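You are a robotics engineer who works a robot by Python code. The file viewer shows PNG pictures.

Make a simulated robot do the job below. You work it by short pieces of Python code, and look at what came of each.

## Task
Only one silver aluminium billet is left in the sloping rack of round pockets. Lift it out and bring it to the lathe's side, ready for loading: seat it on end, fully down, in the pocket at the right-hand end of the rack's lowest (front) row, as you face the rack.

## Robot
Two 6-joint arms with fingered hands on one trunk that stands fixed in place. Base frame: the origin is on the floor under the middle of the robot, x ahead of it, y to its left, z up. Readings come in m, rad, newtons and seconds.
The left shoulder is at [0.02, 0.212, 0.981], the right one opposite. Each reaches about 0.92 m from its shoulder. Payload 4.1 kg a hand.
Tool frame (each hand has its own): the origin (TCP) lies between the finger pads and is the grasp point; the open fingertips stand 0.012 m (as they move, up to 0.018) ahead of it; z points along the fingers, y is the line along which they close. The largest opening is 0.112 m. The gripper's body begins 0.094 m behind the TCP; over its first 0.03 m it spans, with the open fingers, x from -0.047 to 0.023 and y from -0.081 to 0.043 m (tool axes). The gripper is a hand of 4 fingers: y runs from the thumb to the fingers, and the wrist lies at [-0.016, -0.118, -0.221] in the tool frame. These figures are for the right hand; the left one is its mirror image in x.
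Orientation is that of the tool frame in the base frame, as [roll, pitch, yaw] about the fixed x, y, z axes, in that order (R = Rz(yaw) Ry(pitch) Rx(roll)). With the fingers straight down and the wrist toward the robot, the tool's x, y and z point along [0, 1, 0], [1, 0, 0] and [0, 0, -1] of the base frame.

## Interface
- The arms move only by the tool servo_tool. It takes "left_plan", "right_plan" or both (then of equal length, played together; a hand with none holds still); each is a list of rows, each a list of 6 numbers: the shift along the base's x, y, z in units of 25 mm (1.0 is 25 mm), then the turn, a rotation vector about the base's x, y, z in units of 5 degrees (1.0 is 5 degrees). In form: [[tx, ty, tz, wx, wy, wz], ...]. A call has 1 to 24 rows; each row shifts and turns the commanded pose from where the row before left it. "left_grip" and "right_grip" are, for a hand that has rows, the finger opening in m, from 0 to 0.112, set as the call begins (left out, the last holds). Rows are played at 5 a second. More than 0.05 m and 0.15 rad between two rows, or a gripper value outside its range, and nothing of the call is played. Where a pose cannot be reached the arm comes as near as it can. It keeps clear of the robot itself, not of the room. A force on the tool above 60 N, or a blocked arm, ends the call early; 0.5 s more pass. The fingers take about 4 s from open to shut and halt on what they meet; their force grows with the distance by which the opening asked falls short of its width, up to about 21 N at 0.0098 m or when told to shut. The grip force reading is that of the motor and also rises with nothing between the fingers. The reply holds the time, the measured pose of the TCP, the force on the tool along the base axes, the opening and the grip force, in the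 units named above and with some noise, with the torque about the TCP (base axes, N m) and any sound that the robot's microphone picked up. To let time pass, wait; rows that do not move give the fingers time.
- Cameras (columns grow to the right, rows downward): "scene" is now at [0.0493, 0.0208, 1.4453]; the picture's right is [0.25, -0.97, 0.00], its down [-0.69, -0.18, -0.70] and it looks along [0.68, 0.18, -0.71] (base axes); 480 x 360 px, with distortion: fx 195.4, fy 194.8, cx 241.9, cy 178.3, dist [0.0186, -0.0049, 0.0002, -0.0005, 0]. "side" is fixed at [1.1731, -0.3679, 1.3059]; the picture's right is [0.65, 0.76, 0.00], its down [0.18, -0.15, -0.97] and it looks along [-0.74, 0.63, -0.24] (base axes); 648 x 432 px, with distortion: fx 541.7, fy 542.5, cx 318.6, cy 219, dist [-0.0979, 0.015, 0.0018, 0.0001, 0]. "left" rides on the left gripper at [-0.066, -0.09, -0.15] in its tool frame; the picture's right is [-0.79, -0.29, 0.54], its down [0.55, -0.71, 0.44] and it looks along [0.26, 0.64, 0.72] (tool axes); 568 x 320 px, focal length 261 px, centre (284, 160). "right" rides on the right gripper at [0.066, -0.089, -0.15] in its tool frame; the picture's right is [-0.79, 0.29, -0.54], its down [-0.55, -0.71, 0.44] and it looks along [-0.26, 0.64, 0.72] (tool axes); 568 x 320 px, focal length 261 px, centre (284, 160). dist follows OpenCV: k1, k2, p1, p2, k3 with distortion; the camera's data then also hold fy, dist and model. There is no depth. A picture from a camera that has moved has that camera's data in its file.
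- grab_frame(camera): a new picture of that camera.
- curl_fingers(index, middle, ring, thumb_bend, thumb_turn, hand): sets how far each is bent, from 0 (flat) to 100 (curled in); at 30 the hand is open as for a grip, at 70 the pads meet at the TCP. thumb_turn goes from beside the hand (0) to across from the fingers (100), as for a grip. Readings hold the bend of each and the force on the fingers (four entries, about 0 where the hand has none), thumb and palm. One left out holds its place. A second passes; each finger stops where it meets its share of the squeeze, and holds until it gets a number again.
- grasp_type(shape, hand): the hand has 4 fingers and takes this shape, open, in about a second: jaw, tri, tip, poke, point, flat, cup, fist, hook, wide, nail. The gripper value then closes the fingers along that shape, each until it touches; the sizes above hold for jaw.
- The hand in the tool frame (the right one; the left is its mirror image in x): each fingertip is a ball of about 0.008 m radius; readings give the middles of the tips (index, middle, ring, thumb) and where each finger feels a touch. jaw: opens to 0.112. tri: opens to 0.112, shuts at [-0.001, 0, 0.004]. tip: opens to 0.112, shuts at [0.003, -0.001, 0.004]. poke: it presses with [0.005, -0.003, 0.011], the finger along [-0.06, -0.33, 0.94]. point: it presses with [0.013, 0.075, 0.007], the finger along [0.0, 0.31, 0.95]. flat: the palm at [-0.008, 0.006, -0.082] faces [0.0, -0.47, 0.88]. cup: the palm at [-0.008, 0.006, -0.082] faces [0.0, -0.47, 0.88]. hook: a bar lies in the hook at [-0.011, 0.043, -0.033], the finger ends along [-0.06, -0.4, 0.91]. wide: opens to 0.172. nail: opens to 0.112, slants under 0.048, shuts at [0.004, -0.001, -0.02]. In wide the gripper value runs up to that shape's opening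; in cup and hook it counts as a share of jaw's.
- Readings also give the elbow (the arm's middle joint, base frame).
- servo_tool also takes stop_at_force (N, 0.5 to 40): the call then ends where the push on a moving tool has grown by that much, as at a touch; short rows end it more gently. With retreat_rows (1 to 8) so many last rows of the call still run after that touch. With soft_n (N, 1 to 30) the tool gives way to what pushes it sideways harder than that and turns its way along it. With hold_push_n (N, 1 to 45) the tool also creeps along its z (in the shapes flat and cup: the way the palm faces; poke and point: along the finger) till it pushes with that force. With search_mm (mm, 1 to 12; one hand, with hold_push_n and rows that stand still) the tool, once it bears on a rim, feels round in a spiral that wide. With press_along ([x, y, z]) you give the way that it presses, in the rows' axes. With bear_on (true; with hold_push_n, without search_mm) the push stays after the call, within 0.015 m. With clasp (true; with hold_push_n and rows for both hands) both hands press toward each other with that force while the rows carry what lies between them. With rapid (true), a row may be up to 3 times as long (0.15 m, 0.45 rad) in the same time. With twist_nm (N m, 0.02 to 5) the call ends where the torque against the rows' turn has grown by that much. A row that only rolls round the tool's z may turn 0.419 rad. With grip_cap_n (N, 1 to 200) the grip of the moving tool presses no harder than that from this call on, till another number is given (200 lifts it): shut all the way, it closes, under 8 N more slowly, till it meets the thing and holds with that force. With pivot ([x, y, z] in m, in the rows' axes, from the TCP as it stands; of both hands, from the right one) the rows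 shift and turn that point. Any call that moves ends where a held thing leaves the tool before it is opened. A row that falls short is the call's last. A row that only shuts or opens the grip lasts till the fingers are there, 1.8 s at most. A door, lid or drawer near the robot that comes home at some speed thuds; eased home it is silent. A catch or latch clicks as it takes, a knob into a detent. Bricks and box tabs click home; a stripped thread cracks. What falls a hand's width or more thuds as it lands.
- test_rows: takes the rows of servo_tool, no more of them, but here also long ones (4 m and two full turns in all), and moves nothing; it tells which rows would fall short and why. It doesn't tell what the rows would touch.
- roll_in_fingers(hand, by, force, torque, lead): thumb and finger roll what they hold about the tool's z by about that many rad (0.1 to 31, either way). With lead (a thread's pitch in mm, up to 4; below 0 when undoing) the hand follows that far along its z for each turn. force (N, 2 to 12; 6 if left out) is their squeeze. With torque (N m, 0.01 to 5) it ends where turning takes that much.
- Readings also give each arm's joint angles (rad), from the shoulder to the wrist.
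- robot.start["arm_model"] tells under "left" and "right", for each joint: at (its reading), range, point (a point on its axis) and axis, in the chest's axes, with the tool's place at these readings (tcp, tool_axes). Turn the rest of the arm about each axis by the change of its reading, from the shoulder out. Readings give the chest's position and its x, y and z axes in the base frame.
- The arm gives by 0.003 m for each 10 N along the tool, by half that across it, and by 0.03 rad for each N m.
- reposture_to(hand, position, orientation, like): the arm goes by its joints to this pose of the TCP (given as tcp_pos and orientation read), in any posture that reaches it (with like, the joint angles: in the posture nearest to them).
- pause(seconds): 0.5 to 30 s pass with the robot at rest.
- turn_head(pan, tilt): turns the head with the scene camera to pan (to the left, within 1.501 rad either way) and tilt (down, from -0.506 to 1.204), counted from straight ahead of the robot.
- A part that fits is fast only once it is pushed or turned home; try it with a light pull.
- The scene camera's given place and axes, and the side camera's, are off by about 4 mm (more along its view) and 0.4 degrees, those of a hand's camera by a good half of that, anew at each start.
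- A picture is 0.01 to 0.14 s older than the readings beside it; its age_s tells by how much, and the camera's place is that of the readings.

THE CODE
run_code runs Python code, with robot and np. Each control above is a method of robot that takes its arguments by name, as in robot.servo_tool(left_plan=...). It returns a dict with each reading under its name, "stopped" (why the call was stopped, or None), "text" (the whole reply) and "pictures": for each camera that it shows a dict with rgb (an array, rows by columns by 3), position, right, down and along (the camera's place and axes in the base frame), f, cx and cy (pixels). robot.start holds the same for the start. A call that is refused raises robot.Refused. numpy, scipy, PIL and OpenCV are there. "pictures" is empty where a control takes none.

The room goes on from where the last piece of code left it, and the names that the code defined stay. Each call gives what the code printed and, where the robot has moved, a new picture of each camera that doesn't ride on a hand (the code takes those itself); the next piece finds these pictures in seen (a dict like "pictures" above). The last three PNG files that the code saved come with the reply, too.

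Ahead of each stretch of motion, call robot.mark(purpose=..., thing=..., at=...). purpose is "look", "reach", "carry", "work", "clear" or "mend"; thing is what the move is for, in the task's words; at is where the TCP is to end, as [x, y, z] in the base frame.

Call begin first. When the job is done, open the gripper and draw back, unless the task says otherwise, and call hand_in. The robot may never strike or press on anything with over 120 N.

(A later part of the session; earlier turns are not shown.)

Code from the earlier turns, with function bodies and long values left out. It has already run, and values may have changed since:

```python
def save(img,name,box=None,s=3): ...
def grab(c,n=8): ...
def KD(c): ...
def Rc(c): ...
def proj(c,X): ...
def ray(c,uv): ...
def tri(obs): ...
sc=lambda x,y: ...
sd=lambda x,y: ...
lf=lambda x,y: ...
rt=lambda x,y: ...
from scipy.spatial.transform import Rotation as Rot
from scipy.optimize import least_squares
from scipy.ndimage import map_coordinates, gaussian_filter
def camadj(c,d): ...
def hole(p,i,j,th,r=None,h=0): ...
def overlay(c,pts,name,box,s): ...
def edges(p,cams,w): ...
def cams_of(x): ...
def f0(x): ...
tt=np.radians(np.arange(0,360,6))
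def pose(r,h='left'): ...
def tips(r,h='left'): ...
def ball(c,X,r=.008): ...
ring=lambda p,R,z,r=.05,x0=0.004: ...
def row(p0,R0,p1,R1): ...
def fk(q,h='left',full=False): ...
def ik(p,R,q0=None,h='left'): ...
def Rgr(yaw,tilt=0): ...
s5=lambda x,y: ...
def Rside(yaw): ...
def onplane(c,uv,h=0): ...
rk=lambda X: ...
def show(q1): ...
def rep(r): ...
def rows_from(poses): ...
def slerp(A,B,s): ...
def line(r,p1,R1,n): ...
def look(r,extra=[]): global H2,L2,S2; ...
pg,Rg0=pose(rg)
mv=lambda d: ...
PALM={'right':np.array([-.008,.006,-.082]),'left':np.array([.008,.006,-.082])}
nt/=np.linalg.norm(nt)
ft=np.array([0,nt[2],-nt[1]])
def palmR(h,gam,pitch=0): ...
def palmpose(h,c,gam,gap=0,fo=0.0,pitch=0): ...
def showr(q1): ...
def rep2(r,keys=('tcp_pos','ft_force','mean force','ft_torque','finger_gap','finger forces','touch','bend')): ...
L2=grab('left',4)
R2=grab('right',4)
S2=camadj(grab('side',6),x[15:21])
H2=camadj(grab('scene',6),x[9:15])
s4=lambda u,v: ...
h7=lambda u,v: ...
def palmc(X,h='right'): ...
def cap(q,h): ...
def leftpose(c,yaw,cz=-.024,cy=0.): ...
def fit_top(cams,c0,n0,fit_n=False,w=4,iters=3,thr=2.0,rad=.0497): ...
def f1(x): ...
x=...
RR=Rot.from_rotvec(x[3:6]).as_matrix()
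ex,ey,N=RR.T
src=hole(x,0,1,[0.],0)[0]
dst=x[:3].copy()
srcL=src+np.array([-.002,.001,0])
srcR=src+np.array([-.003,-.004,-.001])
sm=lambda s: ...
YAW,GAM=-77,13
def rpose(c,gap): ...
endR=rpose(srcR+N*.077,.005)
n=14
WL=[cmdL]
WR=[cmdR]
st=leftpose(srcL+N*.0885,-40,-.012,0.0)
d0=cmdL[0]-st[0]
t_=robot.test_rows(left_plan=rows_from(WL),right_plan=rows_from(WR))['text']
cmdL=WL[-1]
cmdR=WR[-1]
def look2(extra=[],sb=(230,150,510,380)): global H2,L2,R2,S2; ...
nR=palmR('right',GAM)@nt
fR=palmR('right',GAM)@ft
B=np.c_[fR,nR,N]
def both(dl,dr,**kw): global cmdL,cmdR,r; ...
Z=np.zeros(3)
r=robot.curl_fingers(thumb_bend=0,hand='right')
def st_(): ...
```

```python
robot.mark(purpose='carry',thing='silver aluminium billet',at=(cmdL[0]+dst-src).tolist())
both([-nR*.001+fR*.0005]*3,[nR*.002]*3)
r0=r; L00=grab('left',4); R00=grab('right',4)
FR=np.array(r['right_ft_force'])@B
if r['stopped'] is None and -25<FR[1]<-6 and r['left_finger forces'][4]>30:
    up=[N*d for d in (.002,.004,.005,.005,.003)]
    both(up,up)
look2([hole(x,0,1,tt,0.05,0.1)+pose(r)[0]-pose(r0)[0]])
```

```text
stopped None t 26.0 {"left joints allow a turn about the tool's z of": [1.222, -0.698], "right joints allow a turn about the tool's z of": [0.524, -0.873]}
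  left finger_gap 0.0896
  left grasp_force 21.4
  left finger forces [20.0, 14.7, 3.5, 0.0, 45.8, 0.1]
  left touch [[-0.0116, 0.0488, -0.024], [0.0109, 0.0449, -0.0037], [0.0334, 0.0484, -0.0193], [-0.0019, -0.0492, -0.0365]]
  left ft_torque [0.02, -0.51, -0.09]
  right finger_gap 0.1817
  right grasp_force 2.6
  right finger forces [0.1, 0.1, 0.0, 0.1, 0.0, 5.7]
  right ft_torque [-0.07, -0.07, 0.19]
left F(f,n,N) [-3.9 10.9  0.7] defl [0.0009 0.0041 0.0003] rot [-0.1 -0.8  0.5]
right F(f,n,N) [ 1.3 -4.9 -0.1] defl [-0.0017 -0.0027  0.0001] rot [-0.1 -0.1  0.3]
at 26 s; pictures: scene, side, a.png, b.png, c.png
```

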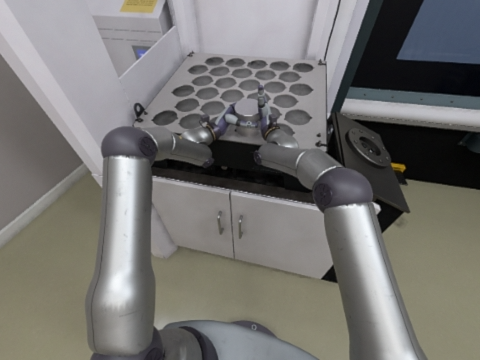

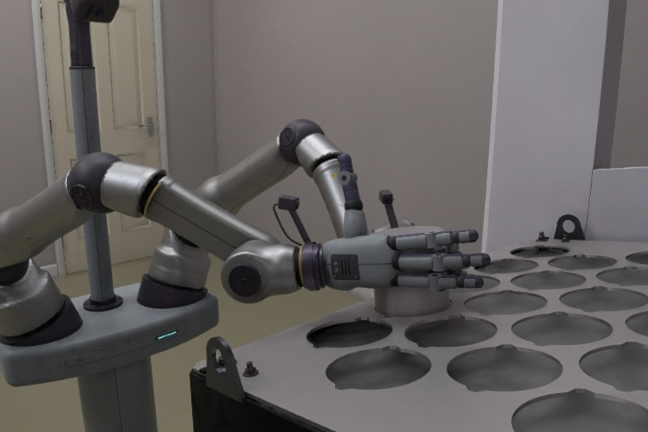

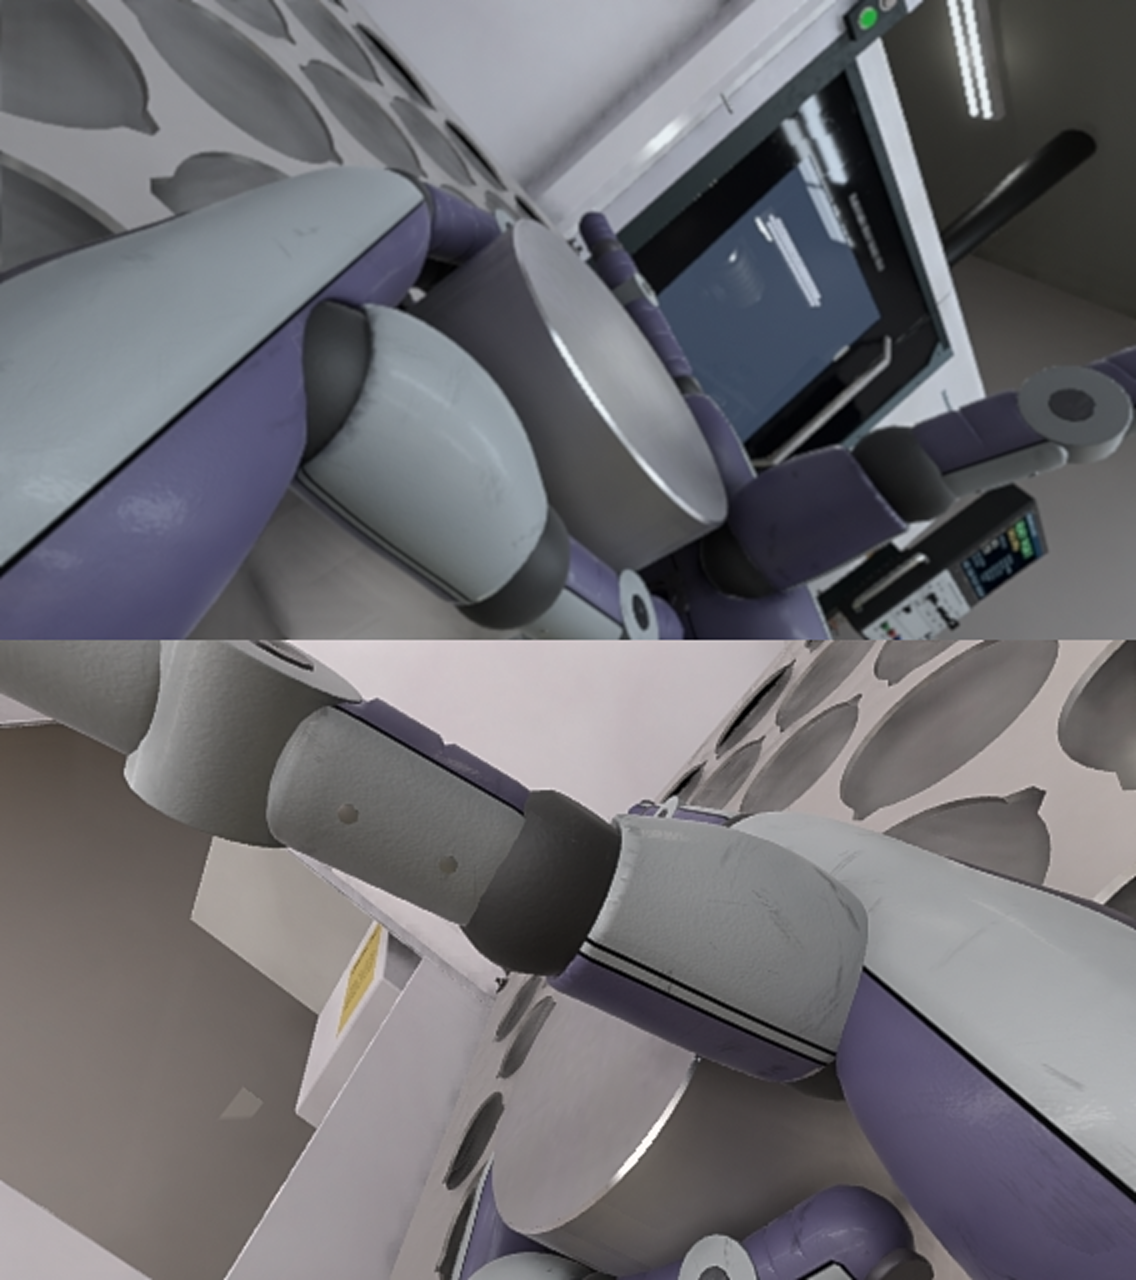

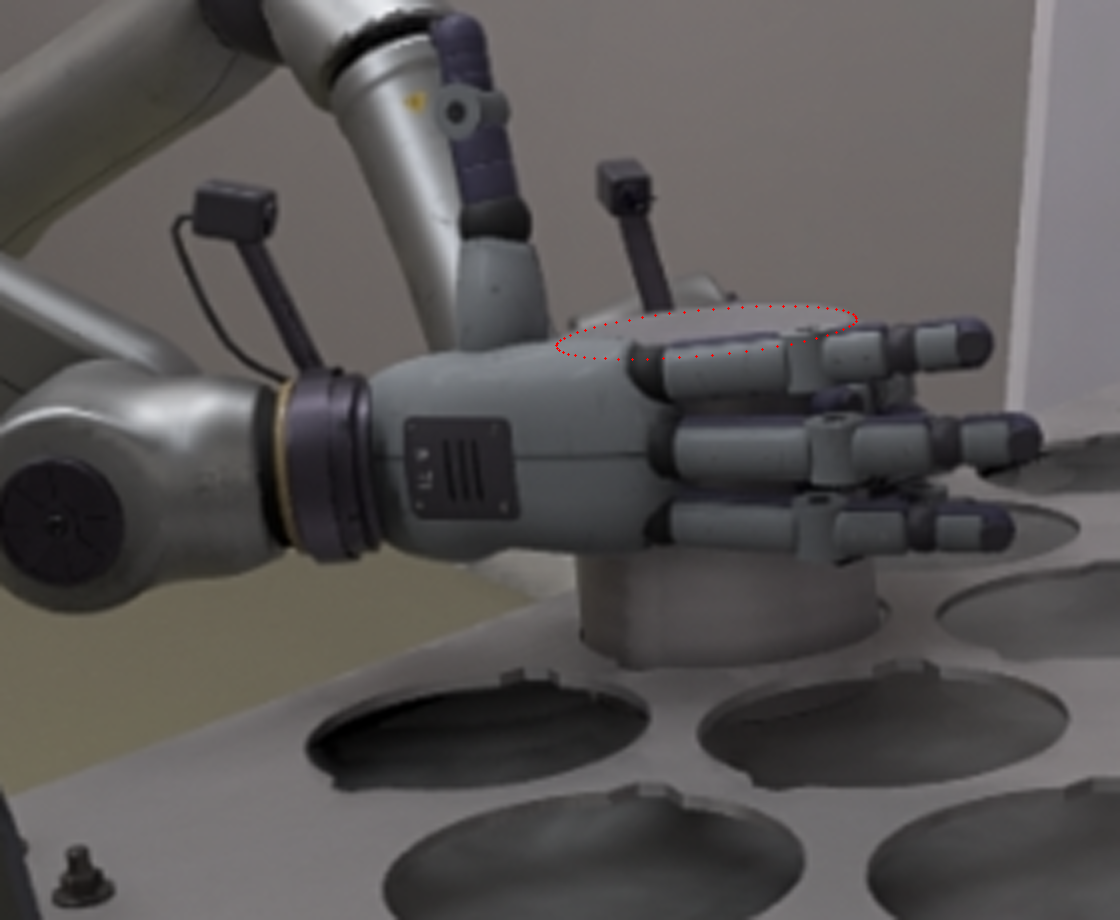

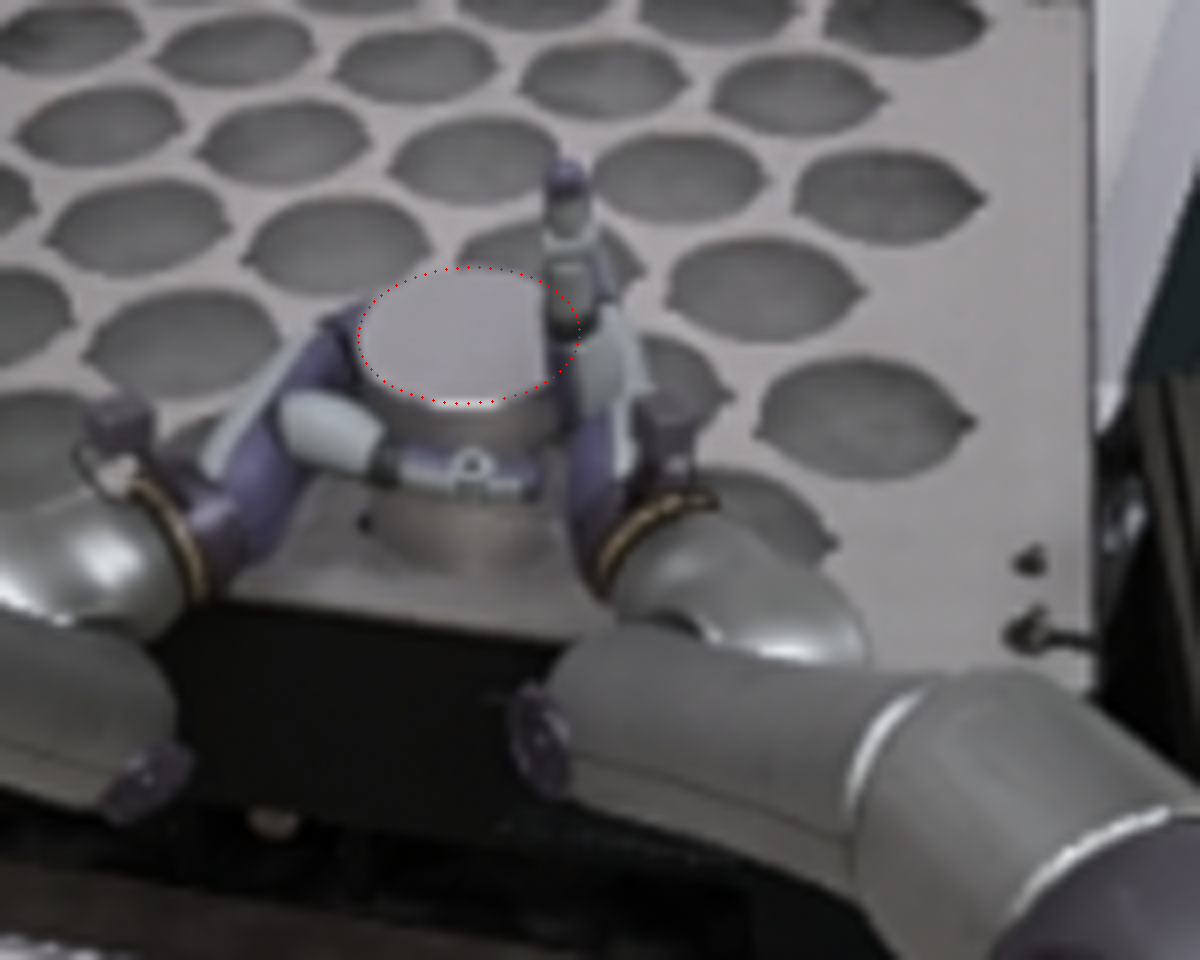

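```python
up=[N*d for d in (.001,.003,.005,.005,.005,.003)]
both(up,[u+nR*d for u,d in zip(up,(.002,.0015,0,0,0,0))])
dL=pose(r)[0]-pose(r0)[0]; print(dL@RR)
look2([hole(x,0,1,tt,0.05,0.1)+dL])
```

```text
stopped None t 27.7 {"left joints allow a turn about the tool's z of": [1.222, -0.698], "right joints allow a turn about the tool's z of": [0.524, -0.873]}
  left finger_gap 0.0903
  left grasp_force 21.0
  left finger forces [23.3, 16.8, 4.3, 0.0, 49.6, 0.0]
  left touch [[-0.0117, 0.0482, -0.0242], [0.0105, 0.0447, -0.0043], [0.0342, 0.0496, -0.019], [0.0003, -0.0485, -0.0369]]
  left ft_torque [-0.61, -0.11, -0.03]
  right finger_gap 0.1854
  right grasp_force 5.0
  right finger forces [0.0, 0.0, 0.1, 0.0, 0.0, 10.4]
  right ft_torque [-0.1, -0.06, 0.2]
left F(f,n,N) [ -2.4  10.1 -21.3] defl [ 0.0006  0.0061 -0.0119] rot [-0.6  1.   1.1]
right F(f,n,N) [ -2.  -10.   -3.1] defl [-0.0007 -0.0049 -0.0017] rot [-0.1 -0.1  0.2]
[-0.0007  0.0019  0.0099]
at 28 s; pictures: scene, side, a.png, b.png, c.png
```

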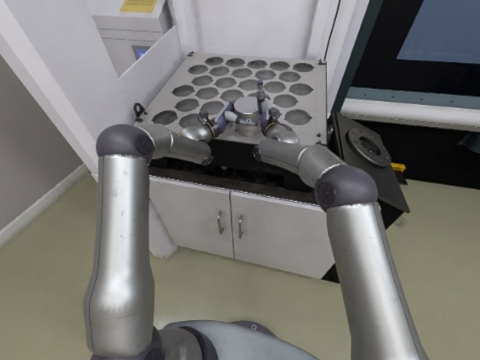

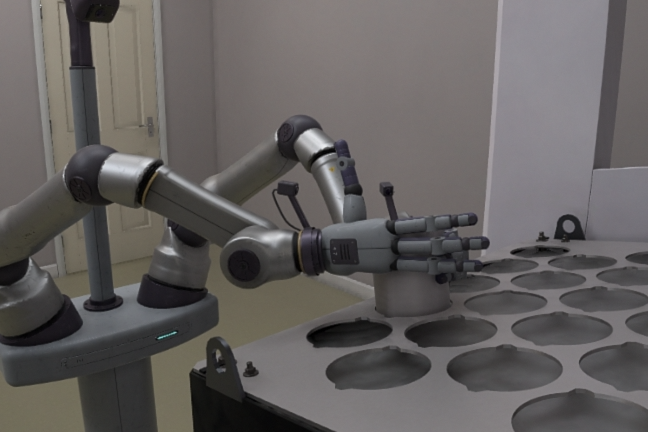

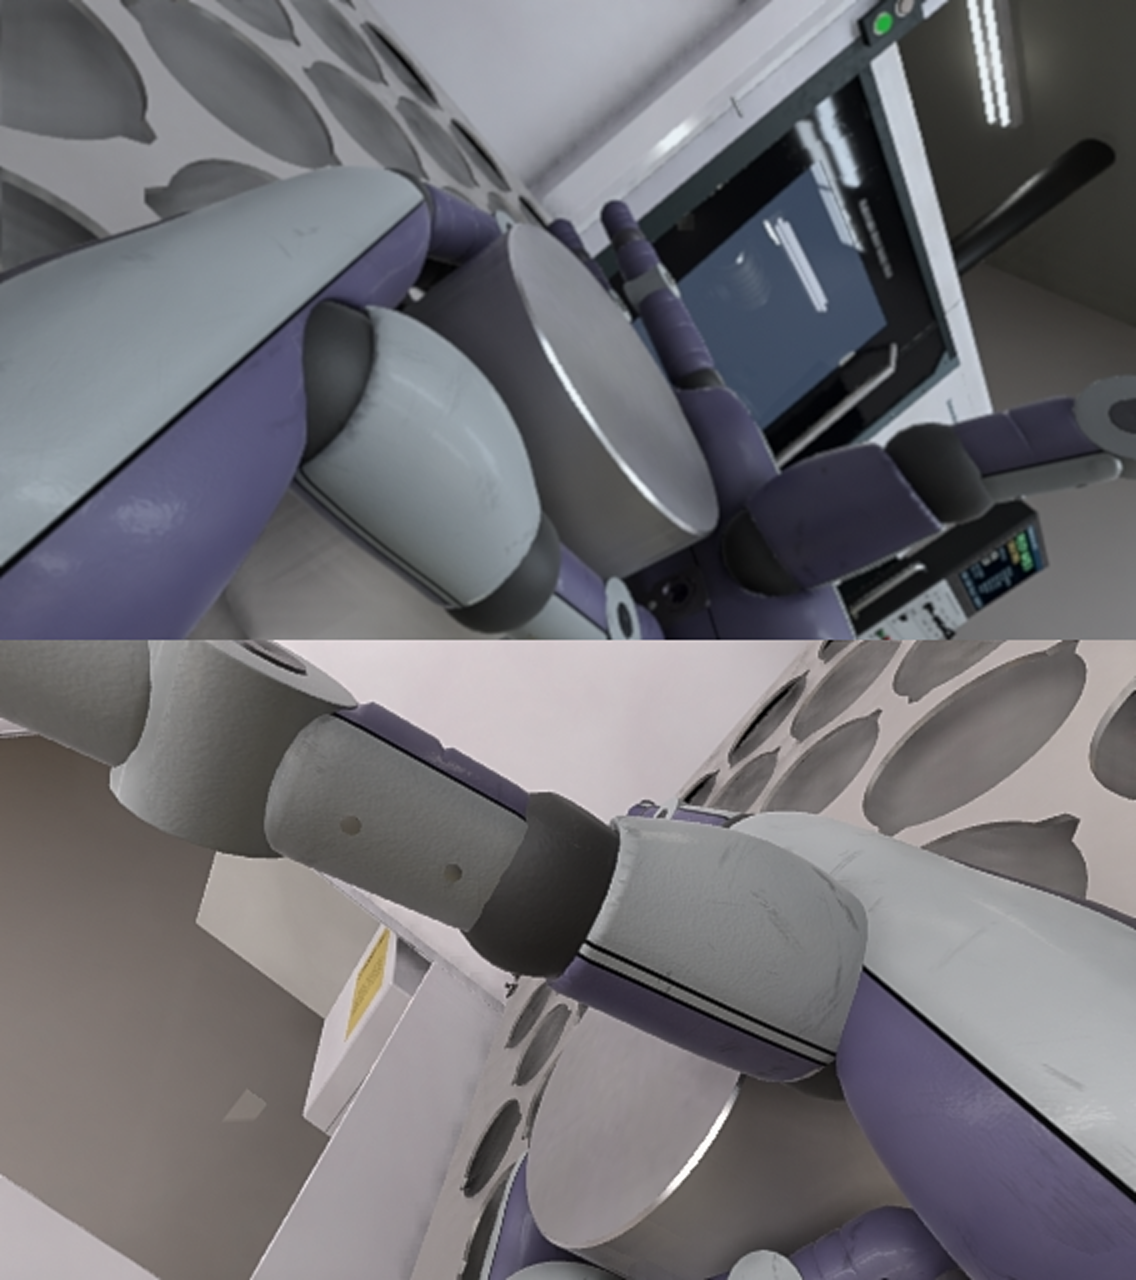

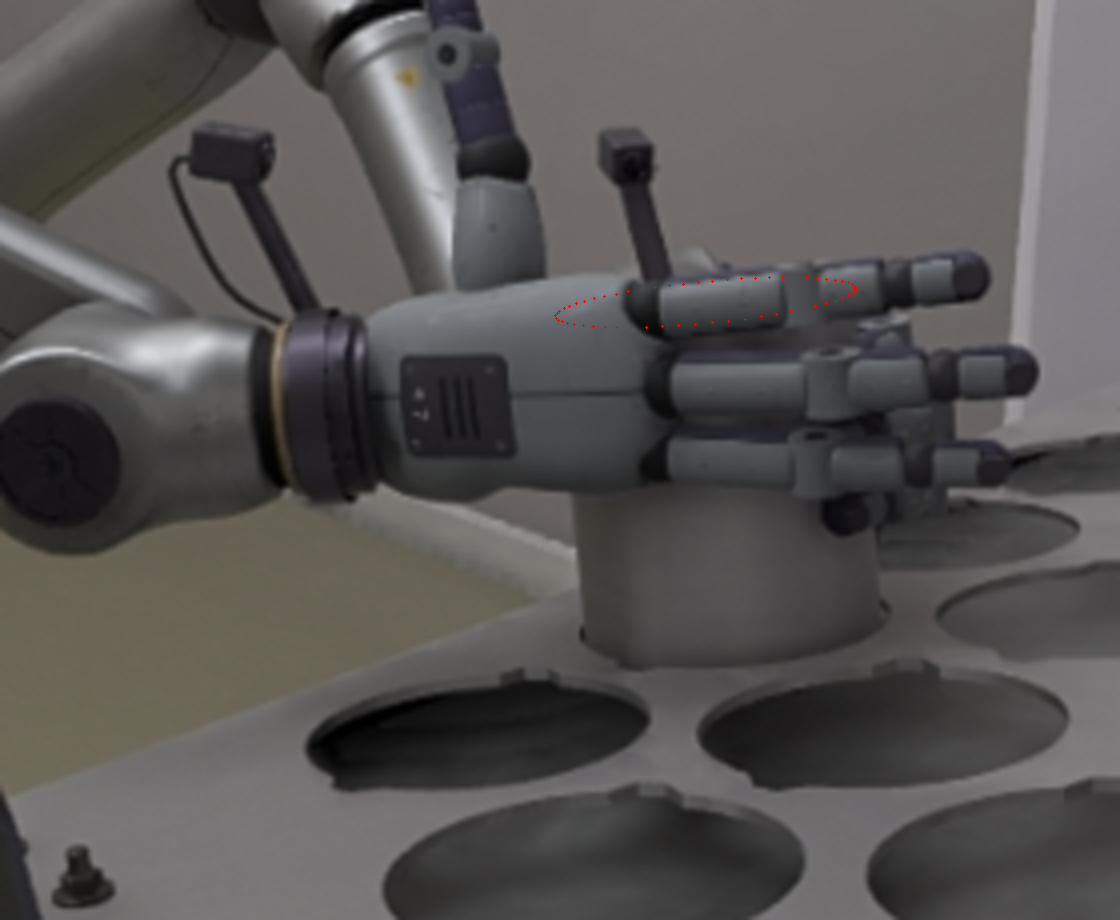

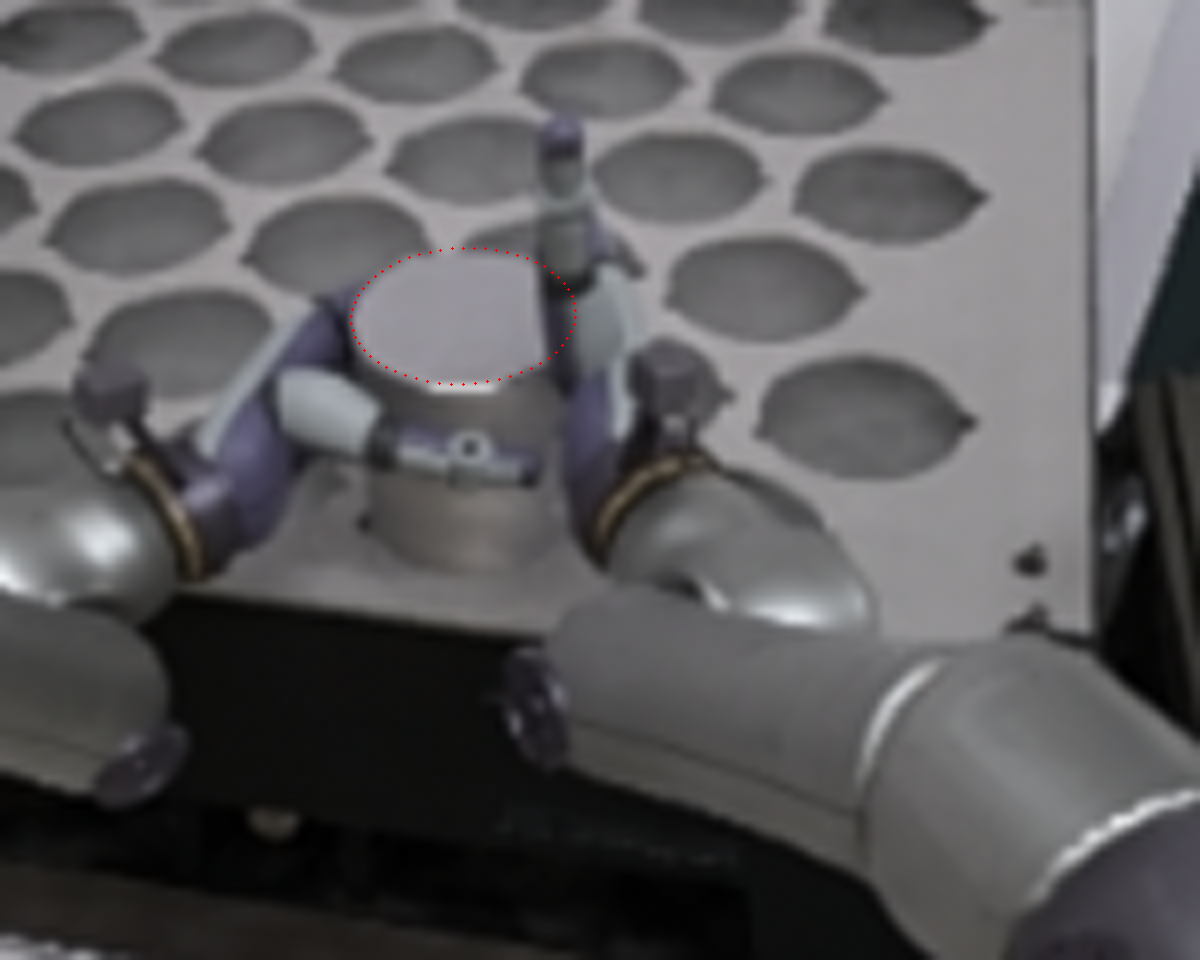

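```python
def inhand(L,r,c0=None,n0=None):
    p,R=pose(r)
    c0=np.array([-.031,-.001,-.024]) if c0 is None else c0; n0=np.array([-1.,0,0]) if n0 is None else n0
    a=fit_top([L],p+R@c0,R@n0,True,5,4); return (a[0]-p)@R,a[1]@R,a
i0=inhand(L00,r0); i1=inhand(L2,r); print(i0[:2],i0[2][3]); print(i1[:2],i1[2][3])
print((i1[2][0]-i0[2][0])@RR, i0[2][1]@RR,i1[2][1]@RR)
a=fit_top([H2],src+N*.108,N,False,2); print('scene',(a[0]-src)@RR)
r1=r
n=20; path=[Z]
for k in range(1,n+1):
    path.append(N*(.032*sm(k/7)-.008*sm((k-14)/6))+(dst-src)*sm((k-4.5)/(n-4.5)))
d=list(np.diff(path,axis=0))
t_=robot.test_rows(left_plan=[mv(v) for v in d],right_plan=[mv(v) for v in d])['text']; print(t_[:80]); assert 'every row' in t_
both(d,d)
dL=pose(r)[0]-pose(r0)[0]; print(dL@RR)
i2=inhand(L2:=grab('left',4),r); print(i2[:2],i2[2][3],(i2[2][0]-i0[2][0])@RR,i2[2][1]@RR)
look2([hole(x,0,0,tt)],(190,170,470,400))
```

```text
(array([-0.0329, -0.0044, -0.0283]), array([-1.    ,  0.0048, -0.0043])) 0.10132301890430782
(array([-0.032 , -0.0023, -0.0276]), array([-0.9998, -0.0216, -0.0018])) 0.1955242810896079
[0.0023 0.002  0.0089] [-0.0109  0.0045  0.9999] [-0.0064  0.0101  0.9999]
scene [-0.0102 -0.0003  0.114 ]
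every row is in reach
left fingertips at the last pose, as now bent (base frame)
stopped None t 32.0 {"left joints allow a turn about the tool's z of": [1.396, -0.524], "right joints allow a turn about the tool's z of": [0.524, -1.222]}
  left finger_gap 0.0903
  left grasp_force 21.3
  left finger forces [22.9, 16.3, 4.0, 0.0, 50.3, 0.0]
  left touch [[-0.0119, 0.0477, -0.0244], [0.0105, 0.0449, -0.0036], [0.0347, 0.049, -0.019], [0.0015, -0.0495, -0.0368]]
  left ft_torque [-0.73, -0.11, -0.13]
  right finger_gap 0.1854
  right grasp_force 5.3
  right finger forces [0.0, 0.0, 0.1, 0.0, 0.0, 10.1]
  right ft_torque [-0.1, 0.0, 0.37]
left F(f,n,N) [ -5.3  10.3 -24.3] defl [ 0.003   0.0058 -0.011 ] rot [-0.6  1.3  0.7]
right F(f,n,N) [  1.1 -10.1  -0.5] defl [-0.0013 -0.0043 -0.0002] rot [-0.  -0.   0.4]
[ 0.0017 -0.1214  0.0347]
(array([-0.0322, -0.0077, -0.0285]), array([-0.9996, -0.0268,  0.0092])) 0.1195093922460522 [-0.0006 -0.1215  0.034 ] [-0.0047  0.0006  1.    ]
at 32 s; pictures: scene, side, a.png, b.png, c.png
```

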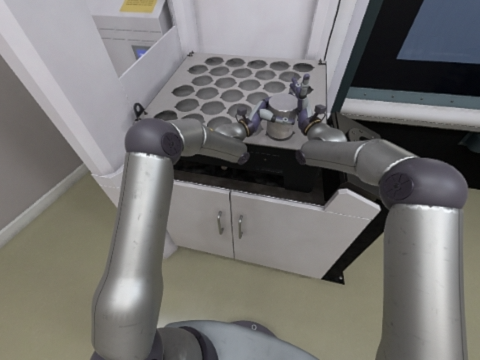

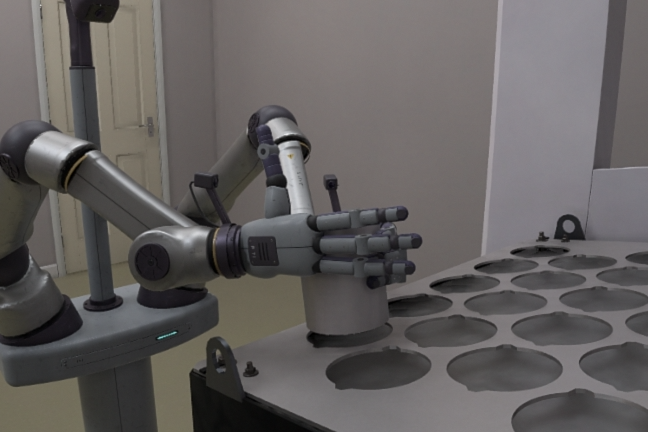

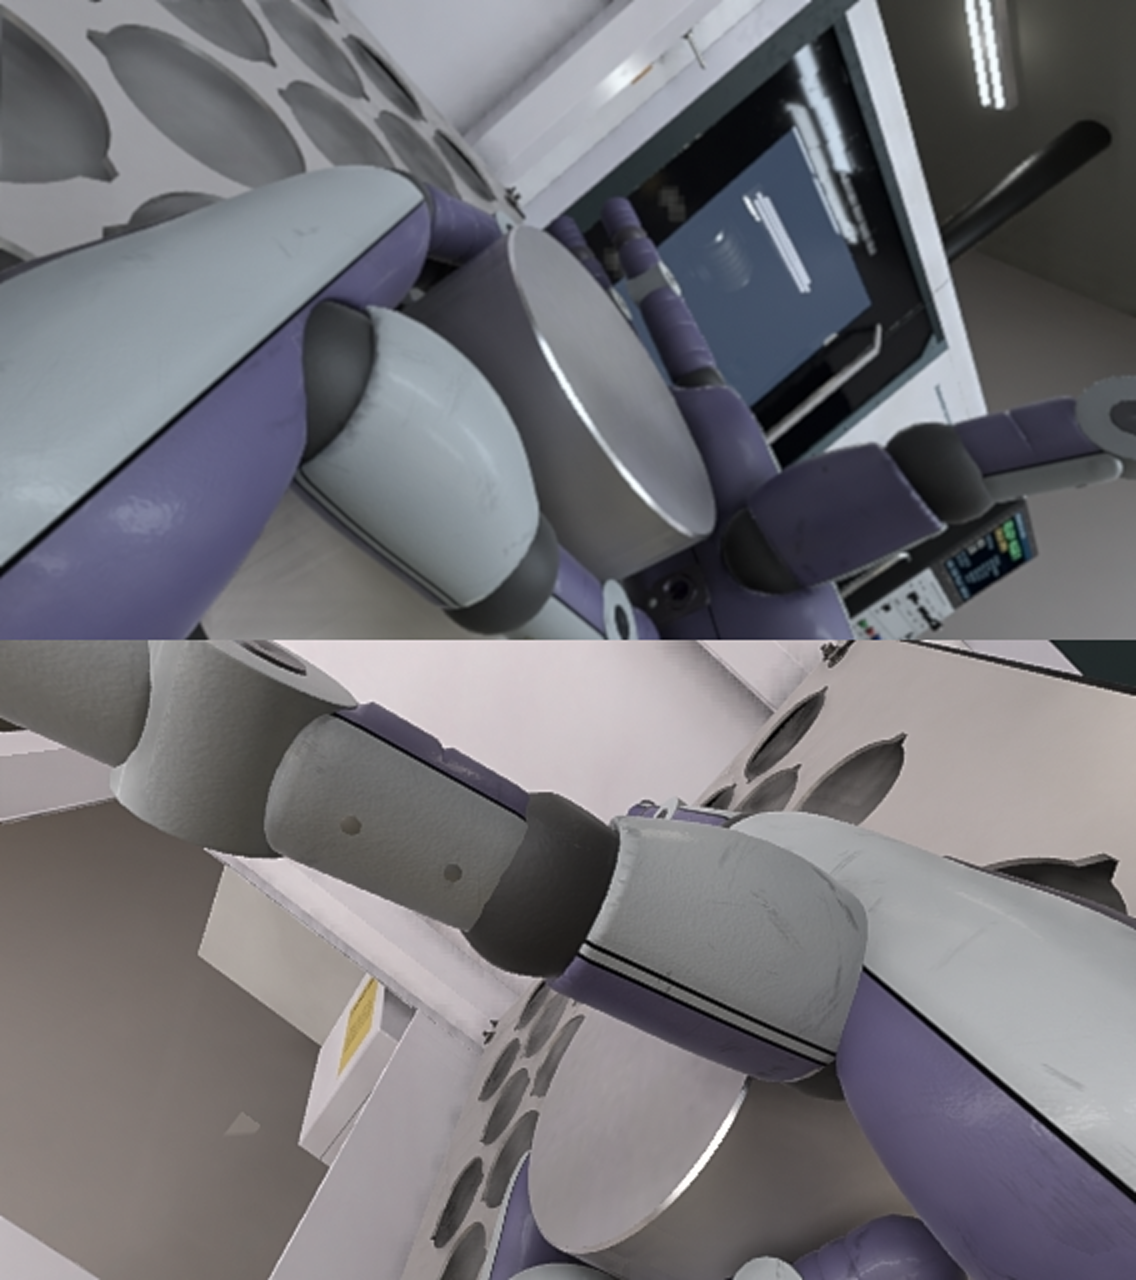

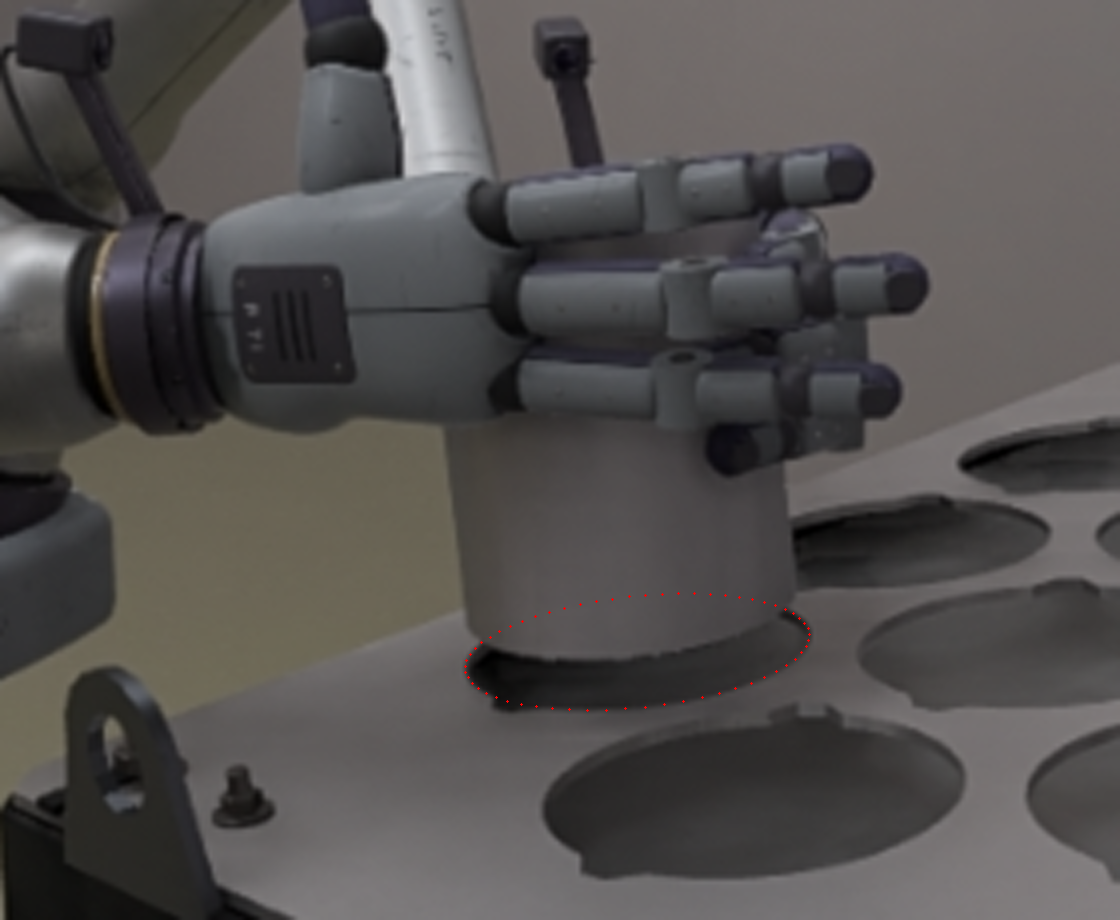

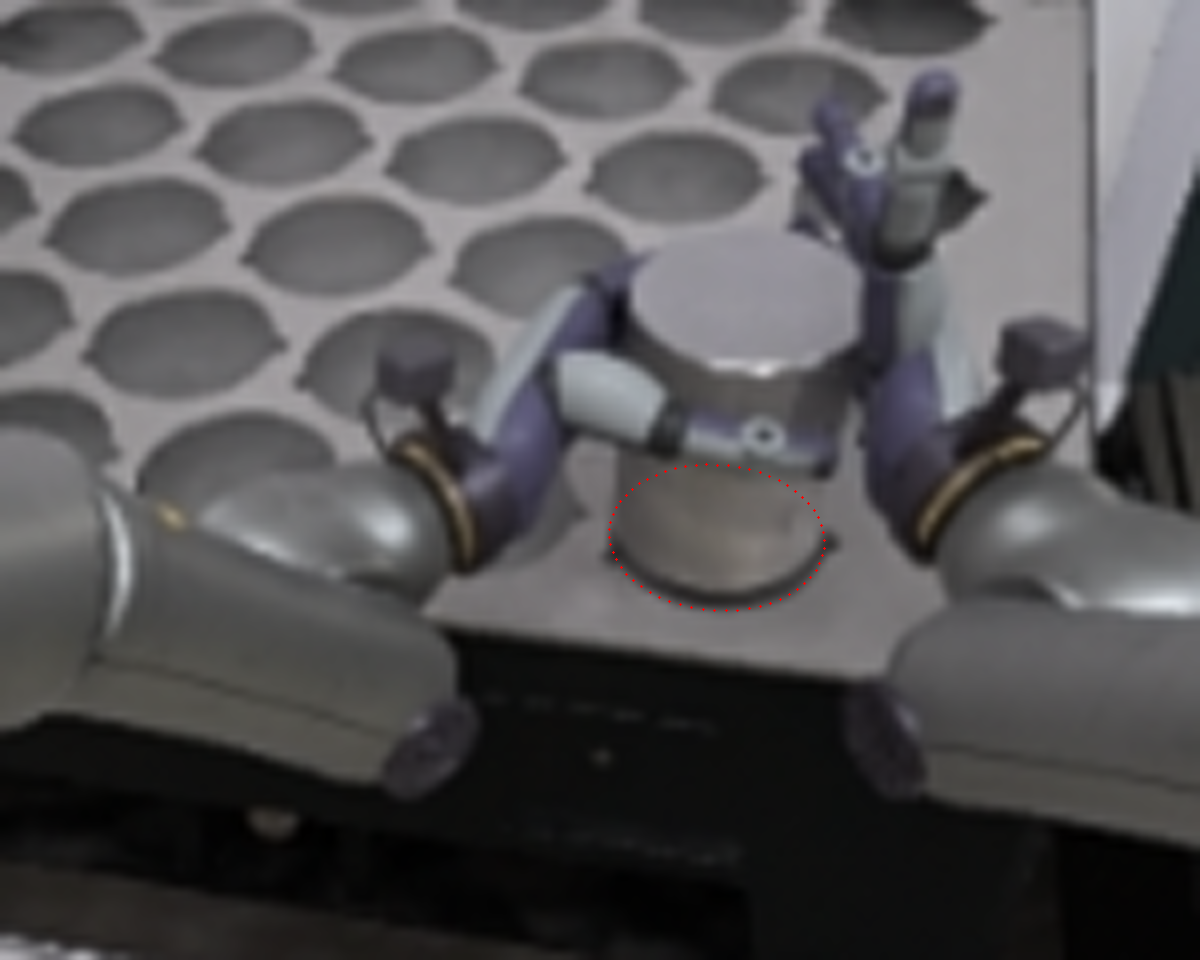

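```python
def cyl(v,th,h,rad=.05):
    n=N+v[3]*ex+v[4]*ey; n/=np.linalg.norm(n); a=np.cross(ey,n);a/=np.linalg.norm(a);b=np.cross(n,a)
    th=np.atleast_1d(th); return dst+RR@v[:3]+np.outer(h+0*th,n)+rad*(np.outer(np.cos(th),a)+np.outer(np.sin(th),b))
def search(c,uv,nn,w,sign):
    g=gaussian_filter(c['img'].mean(2),.5); ss=np.arange(-w,w+.01,.05); out=[]
    for u,n_ in zip(uv,nn):
        q=u+ss[:,None]*n_; d=np.gradient(map_coordinates(g,[q[:,1],q[:,0]],order=3,prefilter=False)); m=(abs(d) if sign==0 else d*sign).argmax(); out.append(q[m])
    return np.array(out)
def silang(c,v):
    d=rk(c['position'])[:2]-v[:2]; a=np.arctan2(d[1],d[0]); b=np.arccos(.05/np.linalg.norm(d)); return a,a-b,a+b
v=np.array([-.002,.001,.013,0,0])
for it in range(3):
    obs=[]
    for c,span in ((S2,58),(H2,60)):
        a,_,_=silang(c,v); th=a+np.radians(np.linspace(-span,span,25)); uv=proj(c,cyl(v,th,0)); t=proj(c,cyl(v,th+.01,0))-uv; nn=np.c_[t[:,1],-t[:,0]]; nn/=np.linalg.norm(nn,axis=1)[:,None]; nn*=np.sign(nn[:,1:2])
        obs.append((c,th,0*th,search(c,uv,nn,2,-1),nn))
    a,a1,a2=silang(S2,v)
    for aa,hs in ((a1,np.linspace(.012,.055,10)),(a2,np.linspace(.006,.018,6))):
        th=aa+0*hs; uv=proj(S2,cyl(v,th,hs)); nn=np.tile([1.,-.1],(len(hs),1)); obs.append((S2,th,hs,search(S2,uv,nn,2.5,0),nn))
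    a,_,_=silang(H2,v); th=a+np.radians(np.r_[np.linspace(-120,-30,10),np.linspace(35,70,5)]); hs=.12+0*th
    uv=proj(H2,cyl(v,th,hs)); t=proj(H2,cyl(v,th+.01,hs))-uv; nn=np.c_[t[:,1],-t[:,0]]; nn/=np.linalg.norm(nn,axis=1)[:,None]; nn*=np.sign(((uv-proj(H2,cyl(v,0.,.12,0)))*nn).sum(1))[:,None]
    obs.append((H2,th,hs,search(H2,uv,nn,2,-1),nn))
    s=least_squares(lambda v:np.concatenate([((proj(c,cyl(v,th,hs))-q)*nn).sum(1)/.3 for c,th,hs,q,nn in obs]),v,loss='soft_l1',x_scale=.01); v=s.x; print(v,np.median(abs(s.fun))*.3)
ext=[cyl(v,tt,0),cyl(v,tt,.12),cyl(v,tt,.04)]
overlay(S2,ext,'a.png',(285,265,410,360),9); overlay(H2,ext,'b.png',(255,85,315,150),14)
```

```text
[-0.0011  0.0012  0.0133 -0.0109 -0.0032] 0.1162986624480617
[-0.001   0.0011  0.0133 -0.011  -0.0019] 0.10042020562065948
[-0.001   0.0011  0.0133 -0.0111 -0.0021] 0.1052345655193913
at 32 s; pictures: a.png, b.png
```

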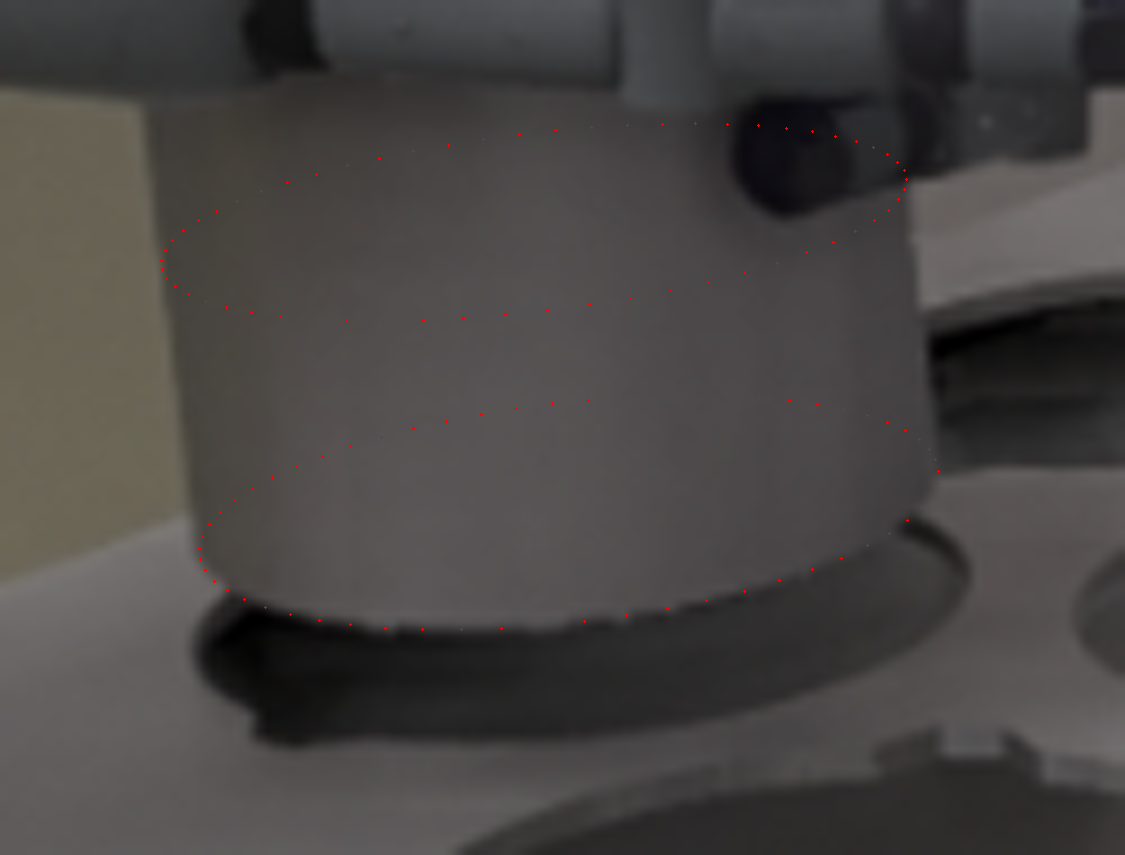

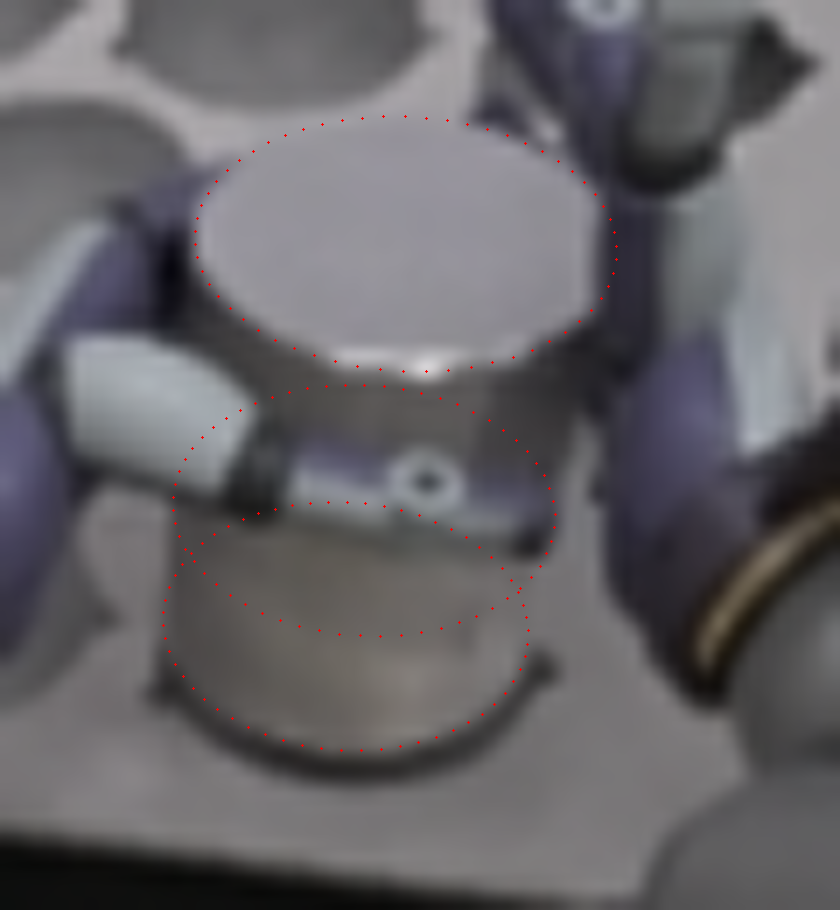

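```python
corr=-(ex*v[0]+ey*v[1]); pa=pose(r)[0]
d=[-N*.003+corr*.6,-N*.004+corr*.4]+[-N*.004]*5
both(d,d,stop_at_force=8)
W=lambda:(np.array(r['left_ft_force'])+np.array(r['right_ft_force']))@B
print('moved',(pose(r)[0]-pa)@RR,'sum',W())
if r['stopped'] is None and W()[2]<-19:
    both([-N*a_ for a_ in (.004,.004,.004,.004,.003)],[-N*a_ for a_ in (.004,.003,0,0,0)])
    print('moved',(pose(r)[0]-pa)@RR,'sum',W())
look2([hole(x,0,0,tt,.05,.1)],(190,170,470,400))
```

```text
stopped None t 33.8 {"left joints allow a turn about the tool's z of": [1.222, -0.698], "right joints allow a turn about the tool's z of": [0.524, -1.047]}
  left finger_gap 0.0903
  left grasp_force 21.0
  left finger forces [22.9, 16.3, 4.0, 0.0, 50.0, 0.1]
  left touch [[-0.0111, 0.0485, -0.0248], [0.011, 0.045, -0.0039], [0.0342, 0.0488, -0.0186], [0.0016, -0.049, -0.0369]]
  left ft_torque [-0.66, -0.11, -0.08]
  right finger_gap 0.1854
  right grasp_force 5.1
  right finger forces [0.0, 0.1, 0.0, 0.0, 0.0, 9.9]
  right ft_torque [-0.08, -0.09, 0.33]
left F(f,n,N) [ -5.1  11.  -23.6] defl [ 0.0008  0.0049 -0.0102] rot [-0.6  1.3  0.8]
right F(f,n,N) [ 0.7 -8.8 -1.7] defl [-0.001  -0.0058  0.0004] rot [-0.  -0.2  0.5]
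moved [-0.0009 -0.0025 -0.0261] sum [ -4.4144   2.1646 -25.2525]
stopped None t 34.9 {"left joints allow a turn about the tool's z of": [1.222, -0.698], "right joints allow a turn about the tool's z of": [0.524, -1.047]}
  left finger_gap 0.0899
  left grasp_force 20.8
  left finger forces [24.1, 15.9, 3.4, 0.1, 47.6, 0.1]
  left touch [[-0.0124, 0.0486, -0.024], [0.0102, 0.0445, -0.0041], [0.0343, 0.0483, -0.0195], [0.0003, -0.0483, -0.0375]]
  left ft_torque [-0.19, -0.21, -0.17]
  right finger_gap 0.1854
  right grasp_force 4.8
  right finger forces [0.0, 0.1, 0.0, 0.0, 0.0, 10.9]
  right ft_torque [-0.23, -0.04, 0.23]
left F(f,n,N) [-2.1 10.8 -5.9] defl [0.0016 0.0063 0.0012] rot [-0.5  0.   0.9]
right F(f,n,N) [ -1.  -10.8   1.4] defl [-0.0008 -0.0041  0.0005] rot [-0.3 -0.1  0.4]
moved [-0.0003 -0.001  -0.0337] sum [-3.1384 -0.0238 -4.542 ]
at 35 s; pictures: scene, side, a.png, b.png, c.png
```

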